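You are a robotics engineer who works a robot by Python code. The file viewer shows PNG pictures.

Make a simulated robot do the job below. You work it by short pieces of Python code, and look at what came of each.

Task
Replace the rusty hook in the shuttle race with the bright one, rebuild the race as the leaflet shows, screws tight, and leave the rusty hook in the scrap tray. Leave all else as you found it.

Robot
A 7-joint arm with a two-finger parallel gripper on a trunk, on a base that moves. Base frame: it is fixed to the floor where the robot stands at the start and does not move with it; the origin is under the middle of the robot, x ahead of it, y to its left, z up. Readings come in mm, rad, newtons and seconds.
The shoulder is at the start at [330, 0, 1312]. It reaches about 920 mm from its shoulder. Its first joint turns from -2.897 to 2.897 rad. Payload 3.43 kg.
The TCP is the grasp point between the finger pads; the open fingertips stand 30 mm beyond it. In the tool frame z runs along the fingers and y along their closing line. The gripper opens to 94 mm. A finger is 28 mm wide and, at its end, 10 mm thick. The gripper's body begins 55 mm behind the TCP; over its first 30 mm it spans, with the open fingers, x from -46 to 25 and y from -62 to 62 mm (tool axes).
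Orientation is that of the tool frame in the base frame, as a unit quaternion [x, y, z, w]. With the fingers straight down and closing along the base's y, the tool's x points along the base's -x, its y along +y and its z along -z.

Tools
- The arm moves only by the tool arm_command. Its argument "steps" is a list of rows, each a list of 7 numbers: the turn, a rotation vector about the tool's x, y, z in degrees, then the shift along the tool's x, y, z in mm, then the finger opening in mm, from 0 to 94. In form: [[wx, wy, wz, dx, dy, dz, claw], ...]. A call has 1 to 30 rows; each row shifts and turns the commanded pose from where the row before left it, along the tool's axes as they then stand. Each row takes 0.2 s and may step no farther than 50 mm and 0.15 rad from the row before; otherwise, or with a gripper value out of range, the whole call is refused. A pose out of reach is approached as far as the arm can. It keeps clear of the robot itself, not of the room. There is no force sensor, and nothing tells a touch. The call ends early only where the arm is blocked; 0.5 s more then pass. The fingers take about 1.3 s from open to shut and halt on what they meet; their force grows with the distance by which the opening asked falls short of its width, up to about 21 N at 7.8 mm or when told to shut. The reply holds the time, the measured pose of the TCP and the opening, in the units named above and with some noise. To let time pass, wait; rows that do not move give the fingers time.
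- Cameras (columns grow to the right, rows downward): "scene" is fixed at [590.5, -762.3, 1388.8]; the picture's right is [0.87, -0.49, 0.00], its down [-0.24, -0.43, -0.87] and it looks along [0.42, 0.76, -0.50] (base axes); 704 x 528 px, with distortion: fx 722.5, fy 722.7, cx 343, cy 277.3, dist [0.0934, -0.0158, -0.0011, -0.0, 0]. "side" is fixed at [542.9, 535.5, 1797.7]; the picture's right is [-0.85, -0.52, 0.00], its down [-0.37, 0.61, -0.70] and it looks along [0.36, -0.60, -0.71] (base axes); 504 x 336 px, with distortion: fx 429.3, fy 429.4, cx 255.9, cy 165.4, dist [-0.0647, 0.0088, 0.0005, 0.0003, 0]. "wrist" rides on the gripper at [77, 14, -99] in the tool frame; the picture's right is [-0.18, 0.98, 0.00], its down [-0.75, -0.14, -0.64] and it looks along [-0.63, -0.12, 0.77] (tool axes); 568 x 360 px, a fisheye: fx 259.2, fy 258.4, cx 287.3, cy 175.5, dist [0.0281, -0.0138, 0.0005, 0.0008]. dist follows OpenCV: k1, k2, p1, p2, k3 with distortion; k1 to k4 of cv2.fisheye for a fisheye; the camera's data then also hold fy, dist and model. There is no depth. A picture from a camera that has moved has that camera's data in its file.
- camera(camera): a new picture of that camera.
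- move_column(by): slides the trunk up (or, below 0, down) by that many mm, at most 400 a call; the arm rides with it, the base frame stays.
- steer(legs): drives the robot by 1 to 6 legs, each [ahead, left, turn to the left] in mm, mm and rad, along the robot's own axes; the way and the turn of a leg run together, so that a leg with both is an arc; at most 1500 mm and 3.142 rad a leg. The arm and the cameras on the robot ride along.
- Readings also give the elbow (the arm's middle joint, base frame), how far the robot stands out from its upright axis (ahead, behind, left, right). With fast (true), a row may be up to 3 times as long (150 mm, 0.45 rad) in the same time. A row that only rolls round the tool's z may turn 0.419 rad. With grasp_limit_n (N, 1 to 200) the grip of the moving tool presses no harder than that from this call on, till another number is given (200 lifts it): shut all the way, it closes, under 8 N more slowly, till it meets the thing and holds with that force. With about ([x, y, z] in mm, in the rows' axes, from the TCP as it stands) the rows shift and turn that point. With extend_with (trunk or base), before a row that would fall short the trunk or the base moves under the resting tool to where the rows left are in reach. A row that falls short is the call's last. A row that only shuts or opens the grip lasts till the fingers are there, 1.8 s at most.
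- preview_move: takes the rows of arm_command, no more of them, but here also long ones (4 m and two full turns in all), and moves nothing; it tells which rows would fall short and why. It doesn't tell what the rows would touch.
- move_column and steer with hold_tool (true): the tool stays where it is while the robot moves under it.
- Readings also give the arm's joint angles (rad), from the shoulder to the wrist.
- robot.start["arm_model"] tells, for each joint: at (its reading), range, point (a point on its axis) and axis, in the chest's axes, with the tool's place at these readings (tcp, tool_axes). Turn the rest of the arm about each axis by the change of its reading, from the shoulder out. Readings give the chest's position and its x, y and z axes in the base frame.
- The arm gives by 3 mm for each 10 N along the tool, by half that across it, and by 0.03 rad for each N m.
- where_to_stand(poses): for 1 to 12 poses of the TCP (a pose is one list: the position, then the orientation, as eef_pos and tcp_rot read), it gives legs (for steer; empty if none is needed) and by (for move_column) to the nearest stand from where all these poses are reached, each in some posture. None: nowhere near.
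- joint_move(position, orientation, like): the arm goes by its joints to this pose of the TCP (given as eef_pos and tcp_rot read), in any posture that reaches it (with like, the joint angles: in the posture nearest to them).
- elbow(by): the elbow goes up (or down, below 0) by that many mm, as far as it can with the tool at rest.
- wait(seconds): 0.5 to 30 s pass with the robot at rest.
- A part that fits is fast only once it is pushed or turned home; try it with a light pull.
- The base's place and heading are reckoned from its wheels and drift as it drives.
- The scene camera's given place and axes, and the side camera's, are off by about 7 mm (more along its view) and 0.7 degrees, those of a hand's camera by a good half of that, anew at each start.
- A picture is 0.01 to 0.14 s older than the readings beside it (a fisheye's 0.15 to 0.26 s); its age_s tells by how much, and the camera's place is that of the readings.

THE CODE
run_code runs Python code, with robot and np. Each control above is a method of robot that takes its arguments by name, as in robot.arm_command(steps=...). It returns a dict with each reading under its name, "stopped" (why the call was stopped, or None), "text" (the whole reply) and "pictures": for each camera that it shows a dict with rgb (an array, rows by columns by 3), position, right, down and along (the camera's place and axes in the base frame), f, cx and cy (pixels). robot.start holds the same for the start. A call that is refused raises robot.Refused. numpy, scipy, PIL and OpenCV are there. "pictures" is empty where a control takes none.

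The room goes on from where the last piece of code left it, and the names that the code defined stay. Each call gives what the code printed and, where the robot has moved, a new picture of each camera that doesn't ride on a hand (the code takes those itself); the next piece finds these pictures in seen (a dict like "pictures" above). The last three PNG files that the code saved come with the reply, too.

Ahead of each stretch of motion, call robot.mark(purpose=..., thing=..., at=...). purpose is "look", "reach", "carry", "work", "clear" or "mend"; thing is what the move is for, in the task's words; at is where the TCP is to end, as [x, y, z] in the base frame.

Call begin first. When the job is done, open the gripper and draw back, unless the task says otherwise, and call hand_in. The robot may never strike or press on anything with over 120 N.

Request:
begin()

```text
The code runs in /workdir/runs/start0.
time_s: 0.0
eef_pos: [569.8, -332.7, 1024.9]
tcp_rot: [0.0, 1.0, -0.001, -0.001]
gripper_width: 93.9
joint angles: [-0.037, 1.22, 1.508, 1.904, -1.257, -1.74, -1.829]
elbow: [679.3, -24.2, 1185.4]
trunk travel left (down, up): [-507.0, 103.0]
robot x, y, heading: [1.3, 5.3, 0.001]
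stands out: [755.0, 450.0, 290.0, 394.0]
chest position: [330.9, 0.3, 1311.0]
chest axes: [[1.0, 0.0, -0.0002], [0.0, 1.0, 0.0], [0.0002, 0.0, 1.0]]
at 0 s; pictures: scene, side
```

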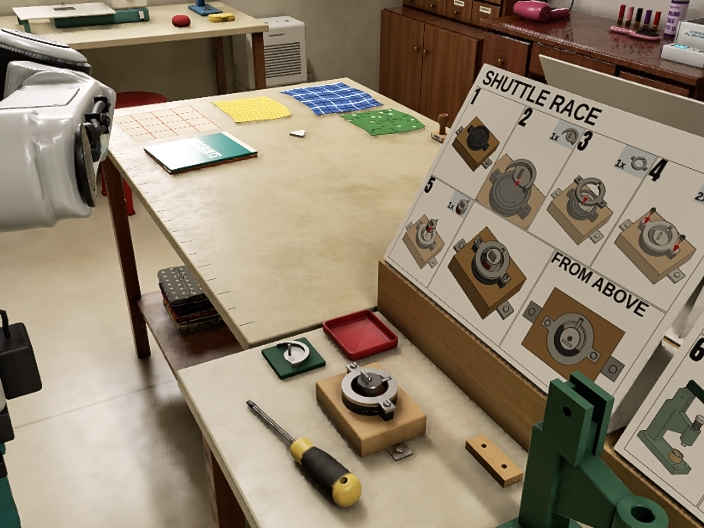

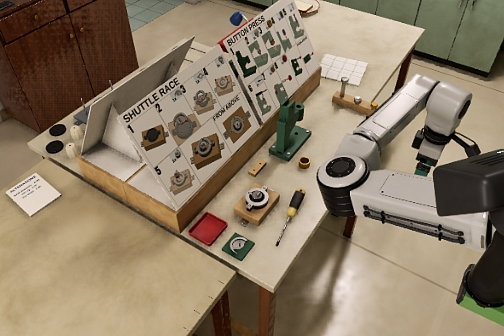

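```python
from PIL import Image
import cv2, json
print(robot.start.keys())
print(robot.start['text'])
print(robot.start['arm_model'])
for k,v in robot.start['pictures'].items():
    print(k,{a:b for a,b in v.items() if a!='rgb'})
def crop(rgb,box,s,name):
    im=Image.fromarray(rgb).crop(box); im=im.resize((int(im.width*s),int(im.height*s)),Image.LANCZOS); im.save(name)
sc=robot.start['pictures']['scene']; sd=robot.start['pictures']['side']
crop(sc['rgb'],(380,50,704,400),3.5,'a.png')
crop(sc['rgb'],(230,290,540,520),4,'b.png')
w=robot.camera(camera='wrist')
print(w['text'])
wp=w['pictures']['wrist']
print({a:b for a,b in wp.items() if a!='rgb'})
crop(wp['rgb'],(0,0,568,360),2,'c.png')
```

```text
dict_keys(['stopped', 'text', 'time_s', 'eef_pos', 'tcp_rot', 'gripper_width', 'joint angles', 'elbow', 'trunk travel left (down, up)', 'robot x, y, heading', 'stands out', 'chest position', 'chest axes', 'pictures', 'arm_model'])
time_s: 0.0
eef_pos: [569.8, -332.7, 1024.9]
tcp_rot: [0.0, 1.0, -0.001, -0.001]
gripper_width: 93.9
joint angles: [-0.037, 1.22, 1.508, 1.904, -1.257, -1.74, -1.829]
elbow: [679.3, -24.2, 1185.4]
trunk travel left (down, up): [-507.0, 103.0]
robot x, y, heading: [1.3, 5.3, 0.001]
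stands out: [755.0, 450.0, 290.0, 394.0]
chest position: [330.9, 0.3, 1311.0]
chest axes: [[1.0, 0.0, -0.0002], [0.0, 1.0, 0.0], [0.0002, 0.0, 1.0]]
{'at': [-0.037, 1.22068, 1.50727, 1.90485, -1.25699, -1.74062, -1.82998], 'range': [[-2.86234, 2.86234], [-1.15192, 2.16421], [-2.56563, 2.56563], [0.03491, 2.56563], [-2.86234, 2.86234], [-2.00713, 2.00713], [-3.00197, 3.00197]], 'point': [[-0.3, 0.0, 100.3], [-0.3, 0.0, 0.3], [104.2, 3.9, -37.9], [350.2, -24.5, -124.6], [357.7, -135.8, -118.3], [238.7, -332.4, -80.5], [238.7, -332.4, -150.5]], 'axis': [[0.0002, 0.0, -1.0], [0.0369, -0.9993, 0.0], [0.9388, 0.0347, -0.3428], [-0.3395, -0.0762, -0.9375], [-0.2524, -0.9528, 0.1688], [-0.9667, 0.256, -0.0001], [0.0001, 0.0002, -1.0]], 'slides': [False, False, False, False, False, False, False], 'tcp': [238.8, -332.4, -285.5], 'tool_axes': [[-1.0, -0.0002, -0.0001], [-0.0002, 1.0, 0.0002], [0.0001, 0.0002, -1.0]]}
scene {'position': array([ 590.5, -762.3, 1388.8]), 'right': array([ 0.8737, -0.4864,  0.    ]), 'down': array([-0.242 , -0.4347, -0.8674]), 'along': array([ 0.4219,  0.7579, -0.4976]), 'f': 722.5, 'cx': 343.0, 'cy': 277.3, 'fy': 722.7, 'dist': array([ 0.0934, -0.0158, -0.0011, -0.    ,  0.    ]), 'model': 'radial', 'age_s': 0.016}
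wrist {'position': array([ 492.5, -318.7, 1126. ]), 'right': array([0.1852, 0.9827, 0.    ]), 'down': array([ 0.753 , -0.142 ,  0.6425]), 'along': array([ 0.6313, -0.119 , -0.7663]), 'f': 259.2, 'cx': 287.3, 'cy': 175.5, 'fy': 258.4, 'dist': array([ 0.0281, -0.0138,  0.0005,  0.0008]), 'model': 'fisheye', 'age_s': 0.199}
side {'position': array([ 542.9,  535.5, 1797.7]), 'right': array([-0.8546, -0.5193,  0.    ]), 'down': array([-0.3702,  0.6093, -0.7012]), 'along': array([ 0.3641, -0.5992, -0.713 ]), 'f': 429.3, 'cx': 255.9, 'cy': 165.4, 'fy': 429.4, 'dist': array([-0.0647,  0.0088,  0.0005,  0.0003,  0.    ]), 'model': 'radial', 'age_s': 0.026}
taken
{'position': array([ 492.5, -318.7, 1126. ]), 'right': array([0.1852, 0.9827, 0.    ]), 'down': array([ 0.753 , -0.142 ,  0.6425]), 'along': array([ 0.6313, -0.119 , -0.7663]), 'f': 259.2, 'cx': 287.3, 'cy': 175.5, 'fy': 258.4, 'dist': array([ 0.0281, -0.0138,  0.0005,  0.0008]), 'model': 'fisheye', 'age_s': 0.199}
at 0 s; pictures: a.png, b.png, c.png
```

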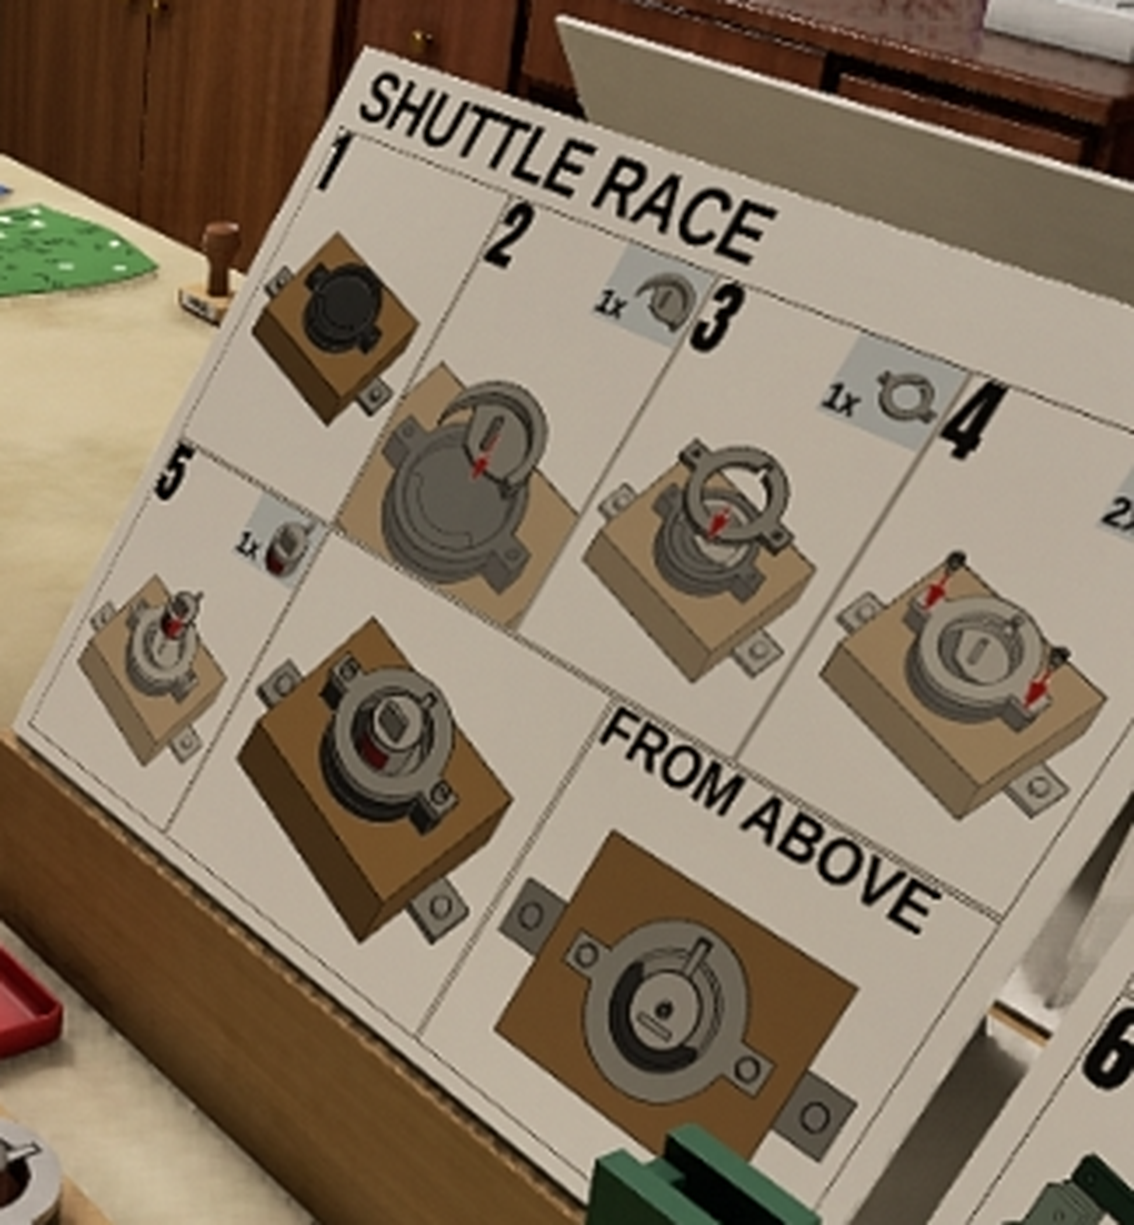

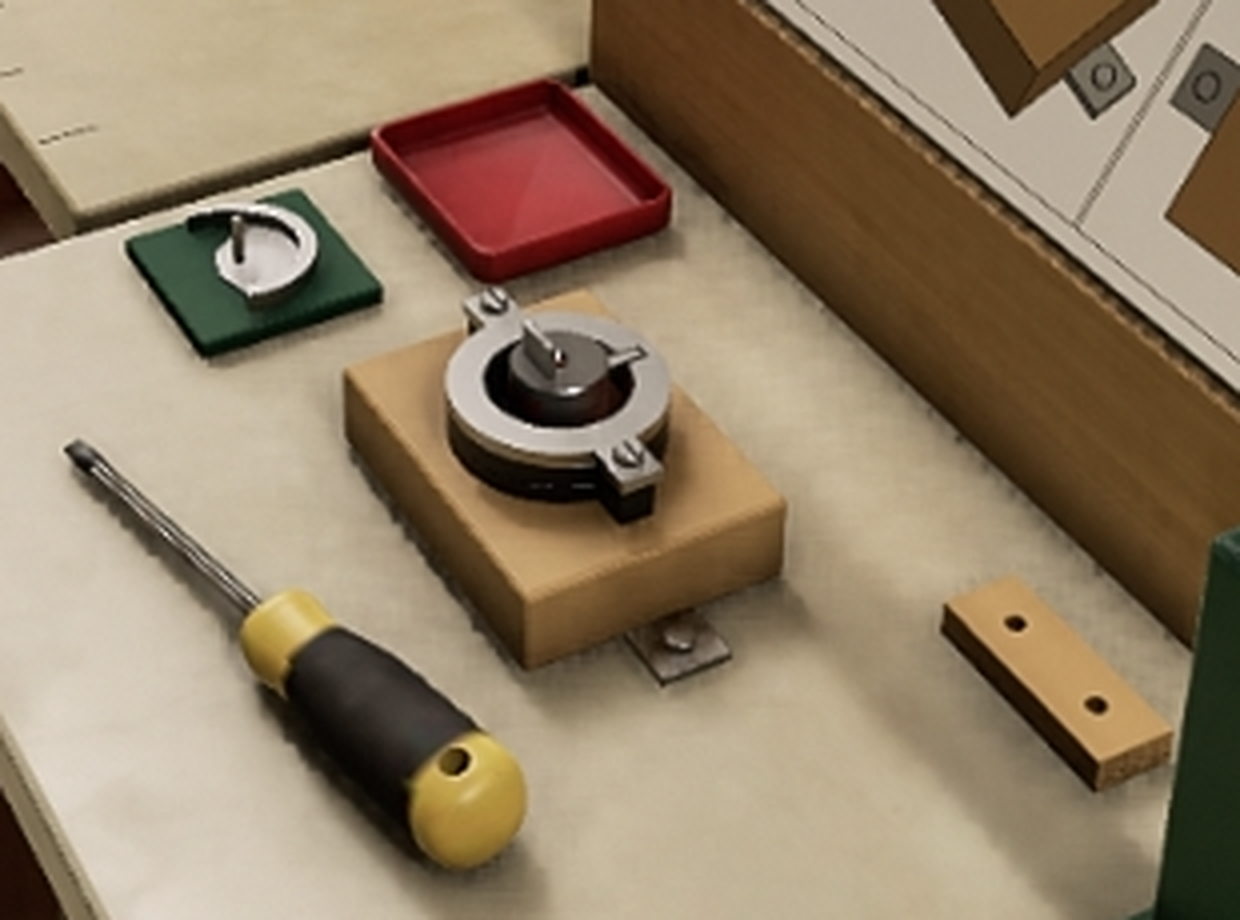

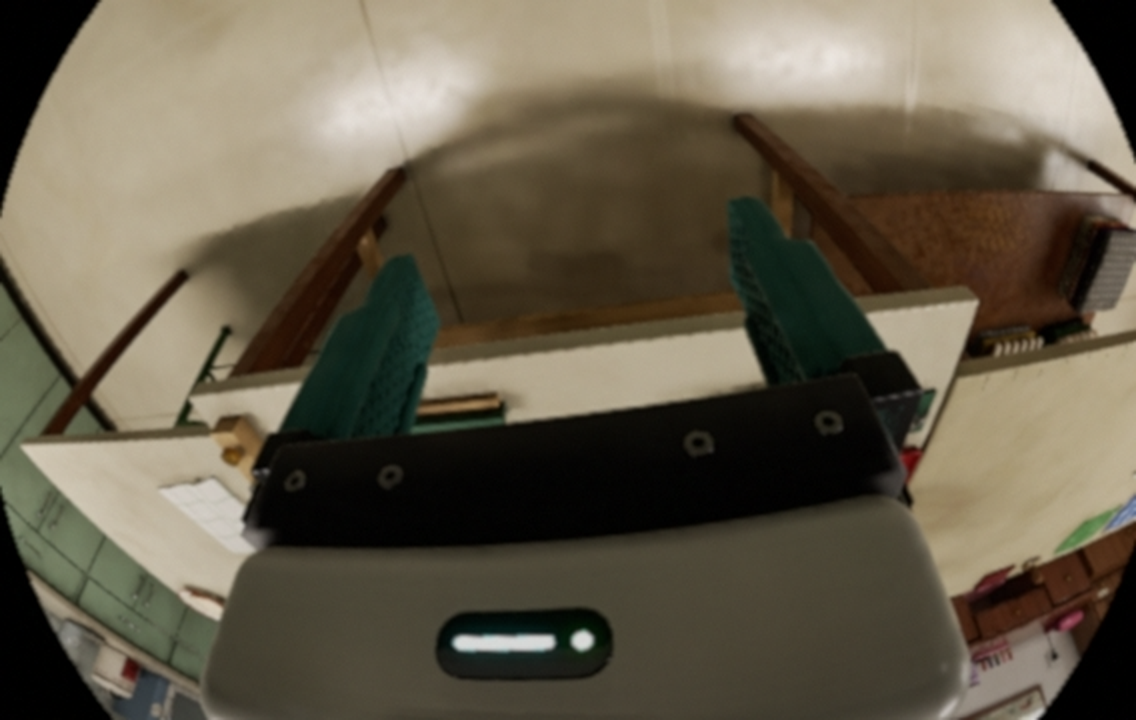

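```python
from scipy.spatial.transform import Rotation as Rot
from scipy.optimize import least_squares
np.set_printoptions(precision=2,suppress=True,linewidth=160)
def KK(p): return np.array([[p['f'],0,p['cx']],[0,p['fy'],p['cy']],[0,0,1.]])
def RR(p):
    M=np.array([p['right'],p['down'],p['along']],float); u,s,vt=np.linalg.svd(M); return u@vt
def proj(p,X):
    X=np.atleast_2d(np.array(X,float)); c=(X-p['position'])@RR(p).T
    if p['model']=='fisheye':
        r=np.hypot(c[:,0],c[:,1]); th=np.arctan2(r,c[:,2]); k=p['dist']
        td=th*(1+k[0]*th**2+k[1]*th**4+k[2]*th**6+k[3]*th**8); s=td/np.maximum(r,1e-9)
        return np.c_[p['f']*c[:,0]*s+p['cx'],p['fy']*c[:,1]*s+p['cy']]
    x=c[:,0]/c[:,2]; y=c[:,1]/c[:,2]; k1,k2,p1,p2,k3=p['dist']; r2=x*x+y*y; f=1+k1*r2+k2*r2**2+k3*r2**3
    return np.c_[p['f']*(x*f+2*p1*x*y+p2*(r2+2*x*x))+p['cx'],p['fy']*(y*f+p1*(r2+2*y*y)+2*p2*x*y)+p['cy']]
def ray(p,uv):
    uv=np.array(uv,float).reshape(-1,1,2)
    if p['model']=='fisheye':
        xd=(uv[:,0,0]-p['cx'])/p['f']; yd=(uv[:,0,1]-p['cy'])/p['fy']; td=np.hypot(xd,yd); th=td.copy(); k=p['dist']
        for i in range(20): th=td/(1+k[0]*th**2+k[1]*th**4+k[2]*th**6+k[3]*th**8)
        s=np.sin(th)/np.maximum(td,1e-9); d=np.c_[xd*s,yd*s,np.cos(th)]
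    else:
        n=cv2.undistortPoints(uv,KK(p),np.array(p['dist'],float)).reshape(-1,2); d=np.c_[n,np.ones(len(n))]
    d=d@RR(p); return d/np.linalg.norm(d,axis=1,keepdims=True)
def onz(p,uv,z):
    d=ray(p,uv); return np.squeeze(p['position']+d*((z-p['position'][2])/d[:,2])[:,None])
def tri(obs):
    A=np.zeros((3,3)); b=np.zeros(3)
    for p,uv in obs:
        d=ray(p,uv)[0]; M=np.eye(3)-np.outer(d,d); A+=M; b+=M@p['position']
    X=np.linalg.solve(A,b); return X,[np.round(proj(p,X)[0]-uv,1) for p,uv in obs]
def shot(cam,n=6):
    ps=[robot.camera(camera=cam)['pictures'][cam] for i in range(n)]
    p=dict(ps[-1]); p['rgb']=np.mean([q['rgb'].astype(float) for q in ps],0).round().astype(np.uint8)
    for k in ['position','right','down','along']: p[k]=np.mean([q[k] for q in ps],0)
    return p
from PIL import ImageDraw
def zoom(p,box,s,name,pts=None,step=10,gam=1.0,lines=None):
    rgb=p['rgb']
    if gam!=1: rgb=(255*(rgb/255.)**gam).astype(np.uint8)
    im=Image.fromarray(rgb).crop(box); im=im.resize((int(im.width*s),int(im.height*s)),Image.BICUBIC)
    d=ImageDraw.Draw(im)
    f=lambda u,v:((u+.5-box[0])*s,(v+.5-box[1])*s)
    if step:
        for u in range((box[0]//step+1)*step,box[2],step):
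            x=f(u,0)[0]; d.line([x,0,x,8],fill=(0,255,255)); d.text((x+2,8),str(u),fill=(0,255,255))
        for v in range((box[1]//step+1)*step,box[3],step):
            y=f(0,v)[1]; d.line([0,y,8,y],fill=(0,255,255)); d.text((10,y-5),str(v),fill=(0,255,255))
    if pts is not None:
        for u,v in pts:
            x,y=f(u,v); d.ellipse([x-1.5,y-1.5,x+1.5,y+1.5],fill=(0,255,0))
    if lines is not None:
        for L in lines: d.line([f(u,v) for u,v in L],fill=(0,255,0))
    if name: im.save(name)
    return im
sc=shot('scene',10); sd=shot('side',10)
zoom(sc,(255,305,435,470),7,'a.png')
zoom(sd,(180,150,320,270),9,'b.png')
zoom(sd,(110,60,260,215),8,'c.png')
print(robot.camera(camera='side')['text'])
```

```text
taken
at 0 s; pictures: a.png, b.png, c.png
```

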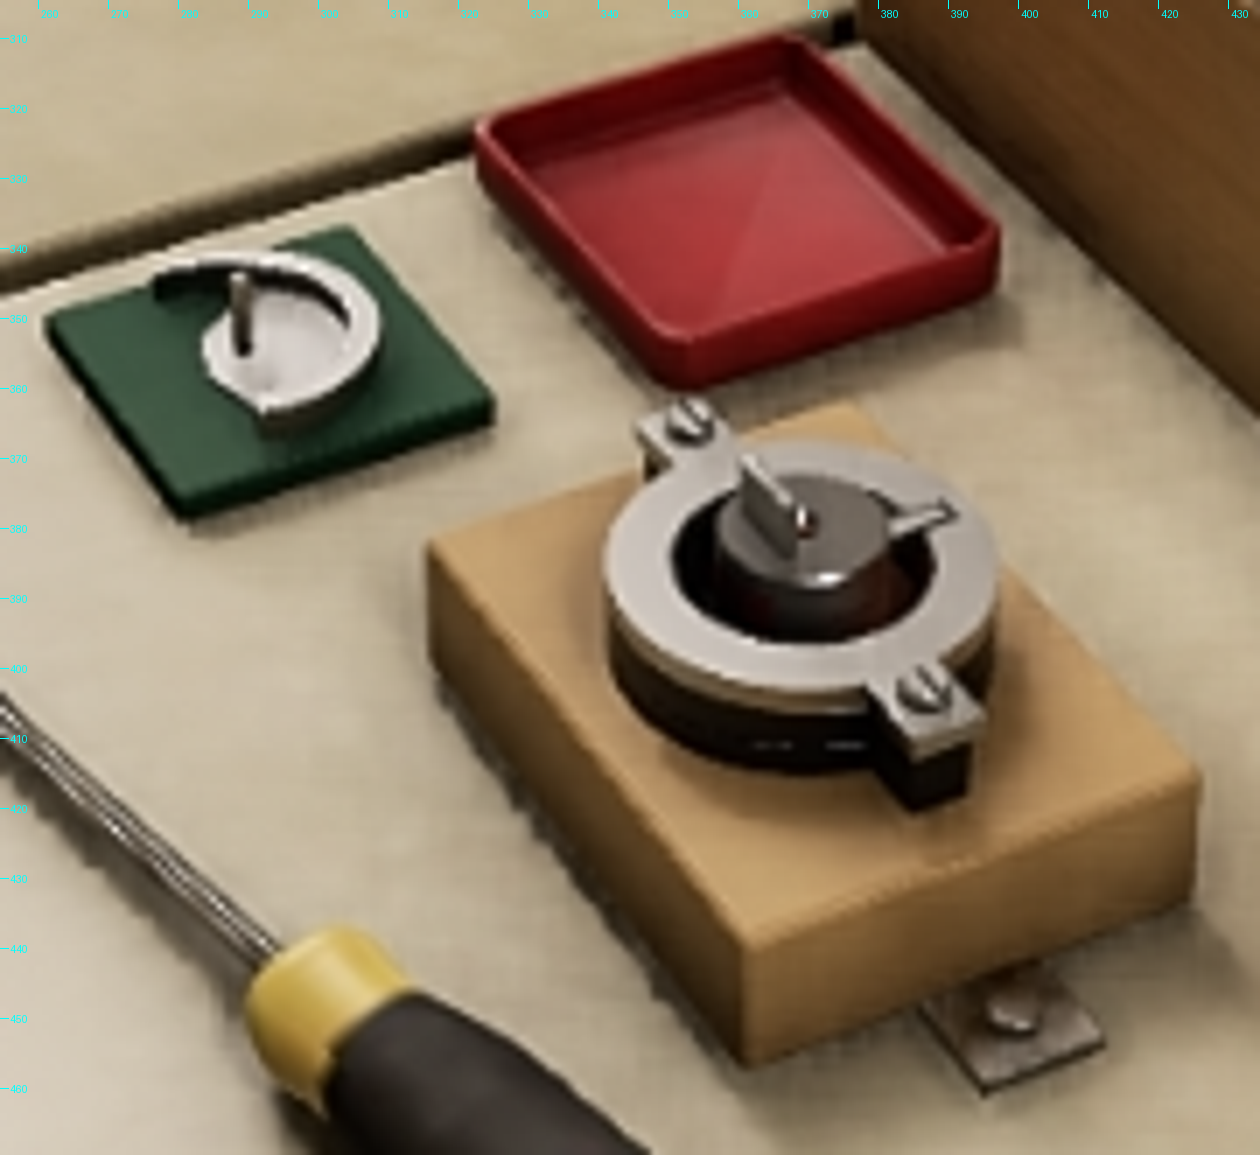

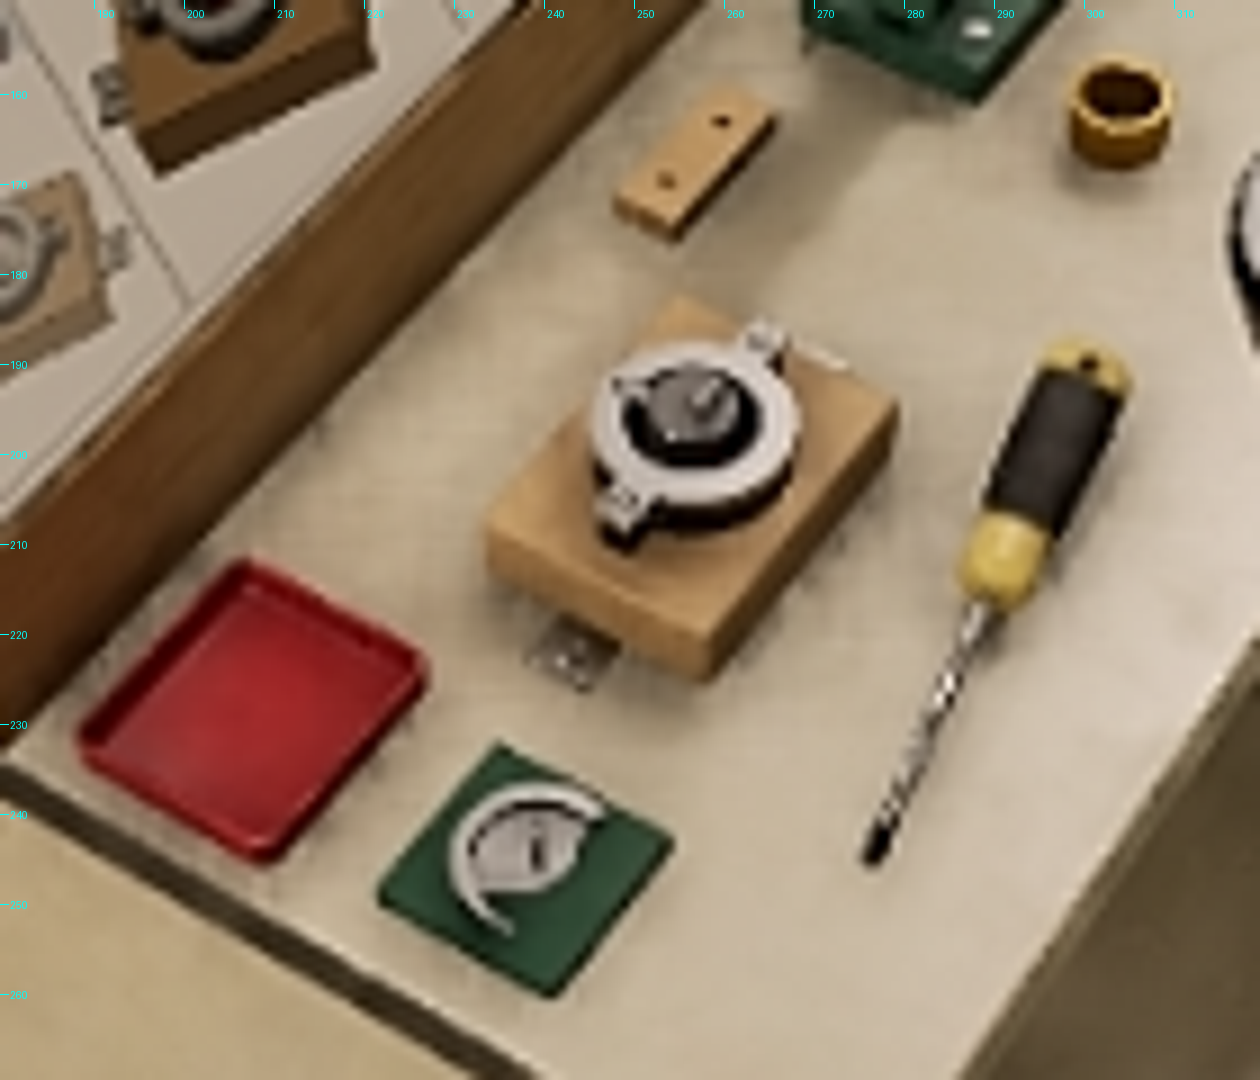

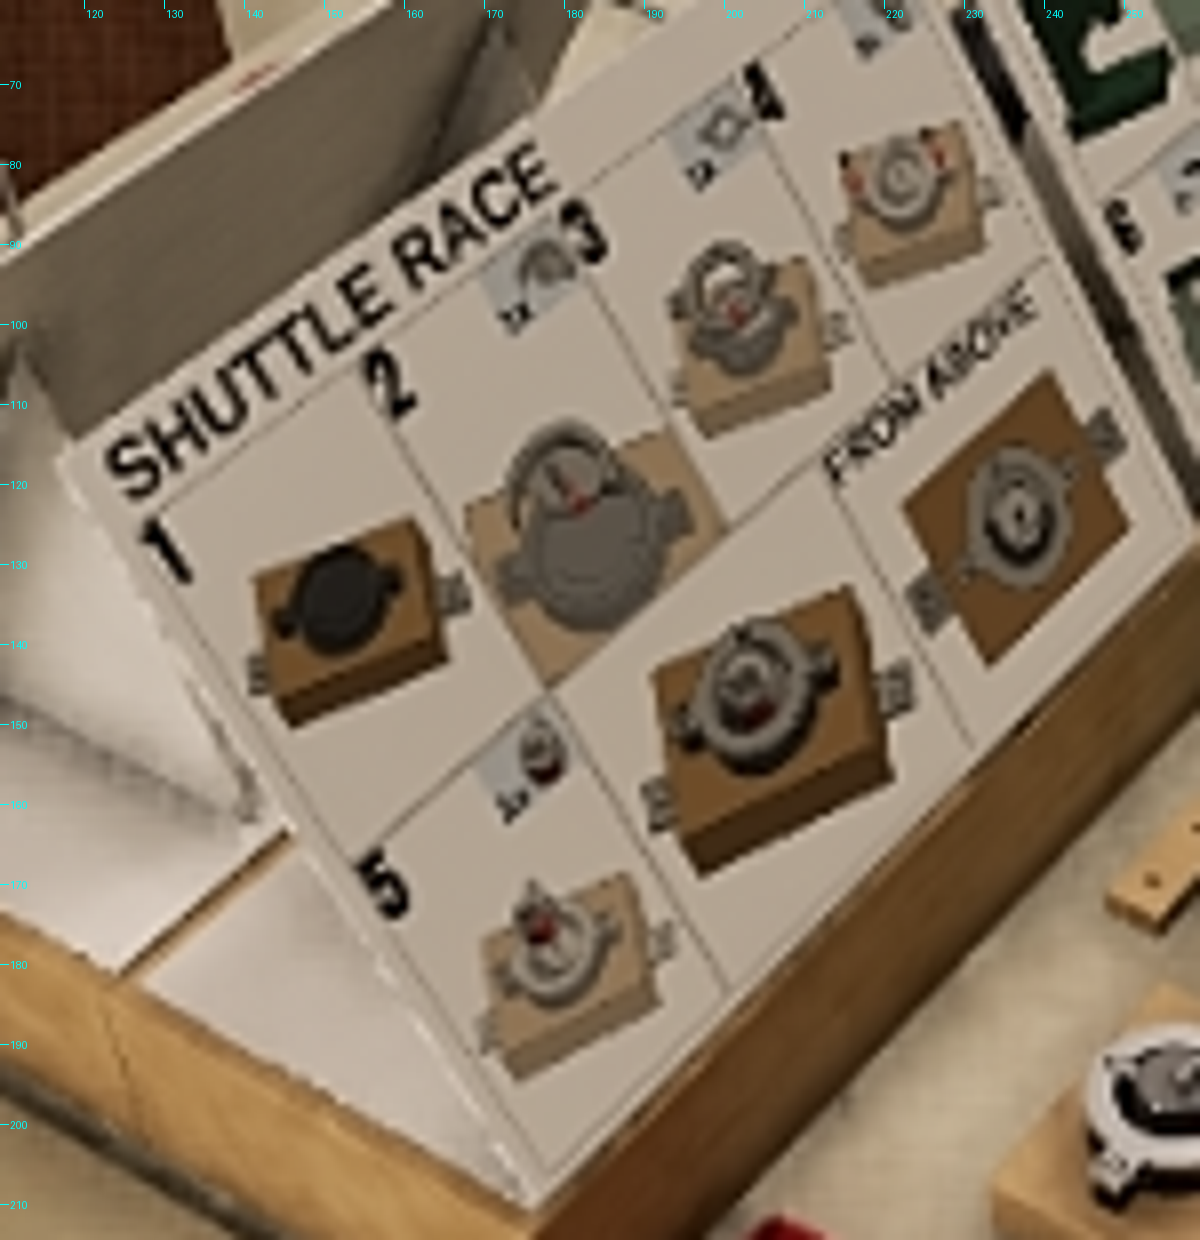

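```python
def uz(box,s): return lambda x,y:np.array([box[0]+x/s-.5,box[1]+y/s-.5])
A=uz((255,305),7); B=uz((180,150),9); A2=uz((230,290),4)
pairs={'blk--':(A(745,945),B(897,402)),'blk-+':(A(428,543),B(708,645)),'blk+-':(A(1200,772),B(680,295)),'blk++':(A(850,402),B(487,520)),
'blkb-+':(A(432,660),B(708,683)),
'scr+':(A(690,418),B(624,497)),'scr-':(A(925,688),B(765,340)),
'felt-+':(A(45,318),B(550,992)),'felt++':(A(345,226),B(378,890)),'felt+-':(A(495,400),B(498,742)),'felt--':(A(183,505),B(675,840)),
'hole+':(A2(1015,623),B(667,180)),'hole-':(A2(1096,705),B(722,121)),
'sdtip':(A2(72,447),B(872,862)),'sdhole':(A2(454,761),B(1089,362)),
'tray--':(A(680,345),B(425,662)),'tray-+':(A(480,125),B(262,852)),'tray++':(A(790,38),B(82,738)),'tray+-':(A(995,228),B(243,562)),
'pin':(A(240,275),B(537,822))}
for k,(a,b) in pairs.items(): print(k,*tri([(sc,a),(sd,b)]))
# leaflet
La=uz((380,50),3.5); Lc=uz((110,60),8)
for k,(a,b) in {'TL':(La(366,46),Lc(58,460)),'BL':(La(12,730),Lc(530,1208)),'mid':(La(329,533),Lc(550,690)),'mid2':(La(1001,920),Lc(1050,257)),'m3':(La(617,695),Lc(822,460))}.items(): print(k,*tri([(sc,a),(sd,b)]))
```

```text
blk-- [ 918.23 -222.11  814.13] [array([ 2.6, -1.8]), array([0.9, 0.8])]
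blk-+ [ 920.6  -102.94  813.9 ] [array([ 2.1, -1.4]), array([0.8, 0.8])]
blk+- [1005.79 -224.66  815.67] [array([ 1.8, -1.3]), array([0.6, 0.6])]
blk++ [1007.54 -107.09  816.74] [array([ 1.6, -1.2]), array([0.6, 0.7])]
blkb-+ [ 920.87 -105.44  789.35] [array([ 2.9, -1.9]), array([1.1, 1.1])]
scr+ [ 964.07 -122.73  839.25] [array([ 2. , -1.4]), array([0.8, 0.8])]
scr- [ 961.34 -205.49  837.47] [array([ 1.5, -1.1]), array([0.5, 0.5])]
felt-+ [899.31  20.97 795.29] [array([ 3.1, -1.9]), array([1.4, 1.3])]
felt++ [964.29  18.6  796.71] [array([ 2.3, -1.6]), array([1., 1.])]
felt+- [964.05 -47.61 795.2 ] [array([ 2.3, -1.6]), array([1., 1.])]
felt-- [897.53 -46.27 793.54] [array([ 2.5, -1.6]), array([1.1, 1. ])]
hole+ [1047.01 -283.57  797.62] [array([ 2. , -1.5]), array([0.6, 0.7])]
hole- [1046.05 -320.    797.17] [array([ 1.9, -1.4]), array([0.5, 0.6])]
sdtip [840.62 -71.13 793.08] [array([ 3.3, -2. ]), array([1.4, 1.1])]
sdhole [ 869.52 -268.68  817.22] [array([ 3.5, -2.3]), array([1.1, 1. ])]
tray-- [999.13 -57.82 801.98] [array([ 1.8, -1.2]), array([0.7, 0.8])]
tray-+ [1000.48   29.07  803.43] [array([ 1.8, -1.2]), array([0.8, 0.8])]
tray++ [1073.25   24.64  804.9 ] [array([ 1.5, -1.1]), array([0.7, 0.8])]
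tray+- [1071.5   -58.47  805.6 ] [array([ 1.3, -0.9]), array([0.5, 0.6])]
pin [926.41 -14.99 818.7 ] [array([ 3.2, -2.1]), array([1.4, 1.3])]
TL [1246.86   23.24 1147.49] [array([-0.1,  0.1]), array([-0., -0.])]
BL [1101.7    29.19  884.77] [array([ 1.9, -1.5]), array([0.8, 1. ])]
mid [1164.99  -84.18 1004.11] [array([ 1.3, -1.2]), array([0.4, 0.7])]
mid2 [1159.2  -386.68 1001.83] [array([-0.5,  0.4]), array([-0.1, -0.2])]
m3 [1161.23 -235.72 1003.57] [array([-0.4,  0.3]), array([-0.1, -0.2])]
at 0 s; pictures: none, as the robot has not moved
```

```python
def rect(p,O,U,V,w,h,s,gam=1.0):
    O,U,V=[np.array(a,float) for a in (O,U,V)]
    a,b=np.meshgrid((np.arange(int(w*s))+.5)/s,(np.arange(int(h*s))+.5)/s)
    X=O+a.reshape(-1,1)*U+b.reshape(-1,1)*V
    uv=proj(p,X).reshape(a.shape+(2,)).astype(np.float32)
    o=cv2.remap(p['rgb'],uv[...,0],uv[...,1],cv2.INTER_CUBIC)
    if gam!=1: o=(255*(o/255.)**gam).astype(np.uint8)
    return o
TL=np.array([1246.9,23.2,1147.5]); BL=np.array([1101.7,29.2,884.8]); U=np.array([1159.2,-386.7,1001.8])-np.array([1165,-84.2,1004.1]); U/=np.linalg.norm(U); V=BL-TL; V-=U*(U@V); V/=np.linalg.norm(V)
Image.fromarray(rect(sc,TL,U,V,430,305,3.2)).save('a.png')
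Image.fromarray(rect(sc,TL+100*U+25*V,U,V,220,140,6.3,0.8)).save('b.png')
Image.fromarray(rect(sc,TL+100*U+160*V,U,V,320,140,4.6,0.8)).save('c.png')
```

```text
at 0 s; pictures: a.png, b.png, c.png
```

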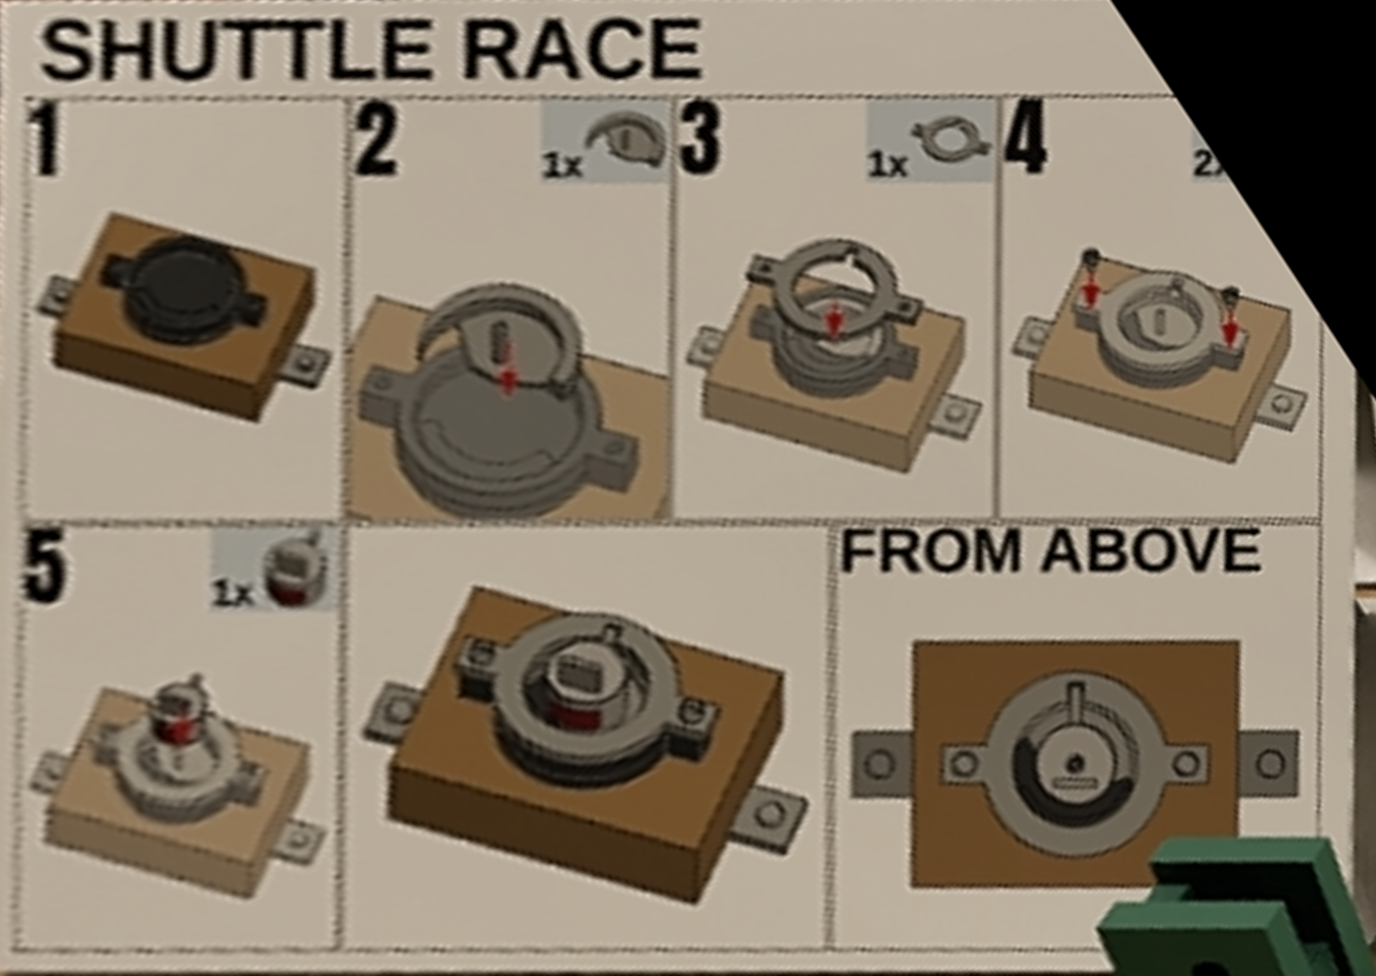

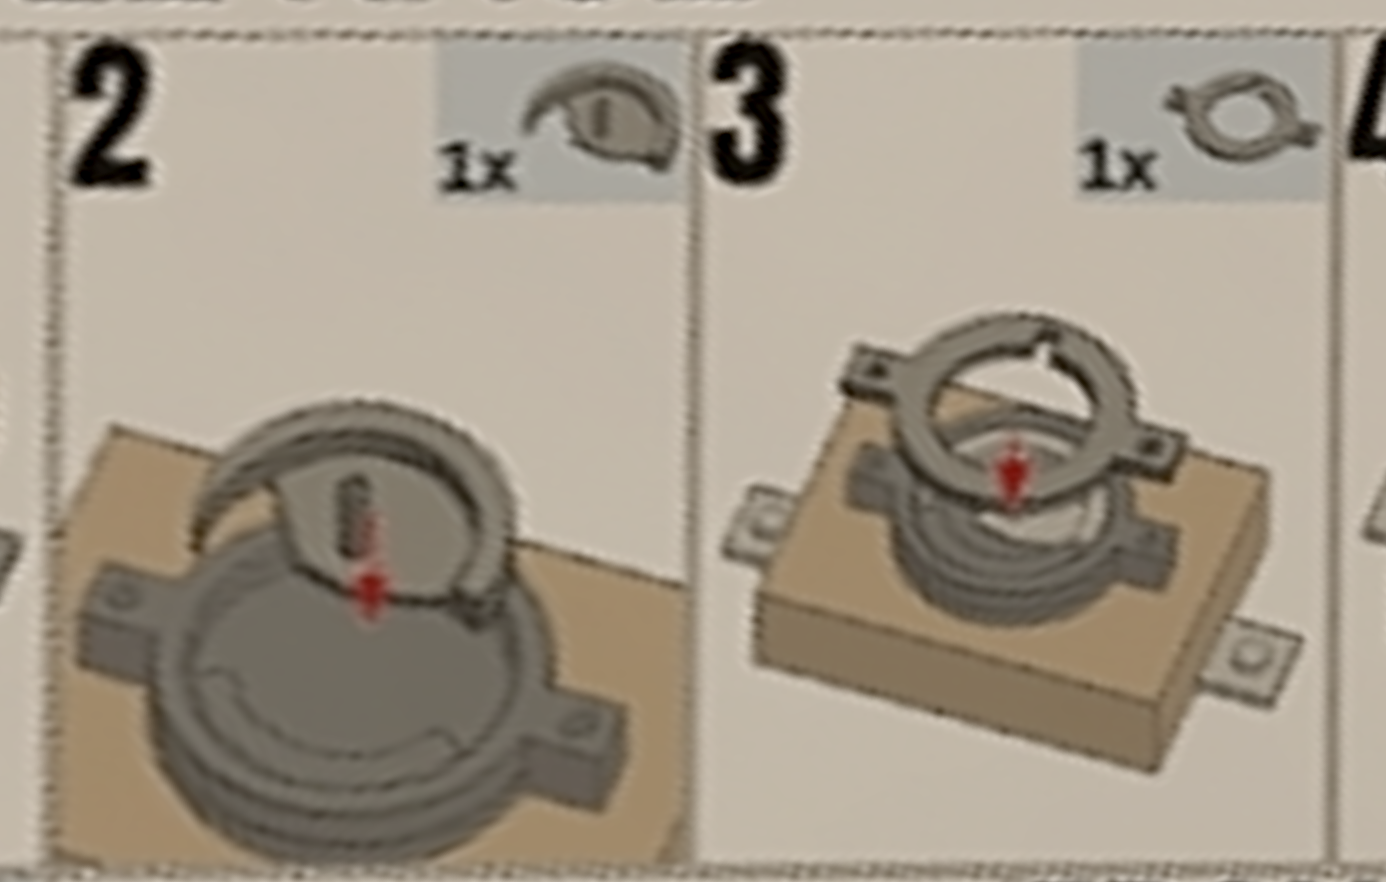

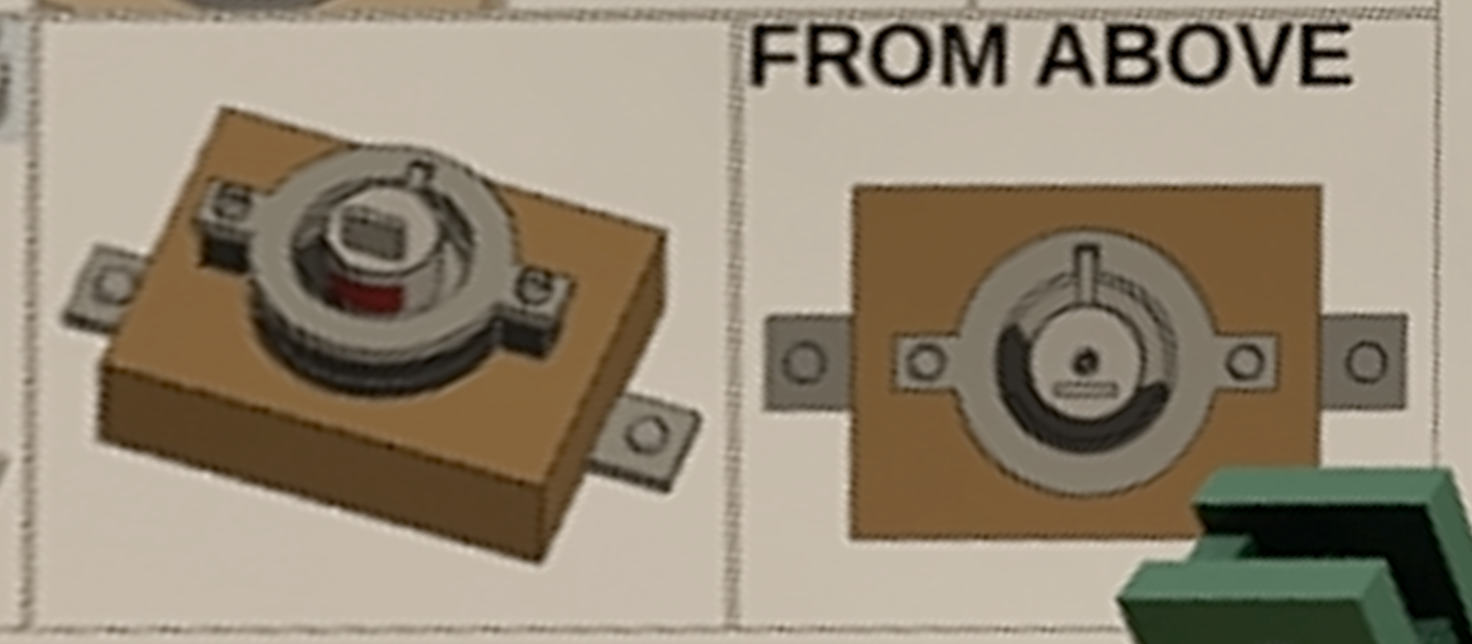

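```python
zoom(sd,(250,80,504,336),5,'a.png',step=20)
zoom(sc,(235,385,385,520),8,'b.png')
def top(p,x0,x1,y0,y1,z,s,gam=1.0,step=20):
    # up = +x, left = +y
    o=rect(p,[x1,y1,z],[0,-1,0],[-1,0,0],y1-y0,x1-x0,s,gam); im=Image.fromarray(o); d=ImageDraw.Draw(im)
    for y in range(int(np.ceil(y0/step))*step,int(y1)+1,step): d.line([(y1-y)*s,0,(y1-y)*s,8],fill=(0,255,255)); d.text(((y1-y)*s+2,8),str(y),fill=(0,255,255))
    for x in range(int(np.ceil(x0/step))*step,int(x1)+1,step): d.line([0,(x1-x)*s,8,(x1-x)*s],fill=(0,255,255)); d.text((10,(x1-x)*s-5),str(x),fill=(0,255,255))
    return im
top(sd,740,1140,-620,80,790,2).save('c.png')
```

```text
at 0 s; pictures: a.png, b.png, c.png
```

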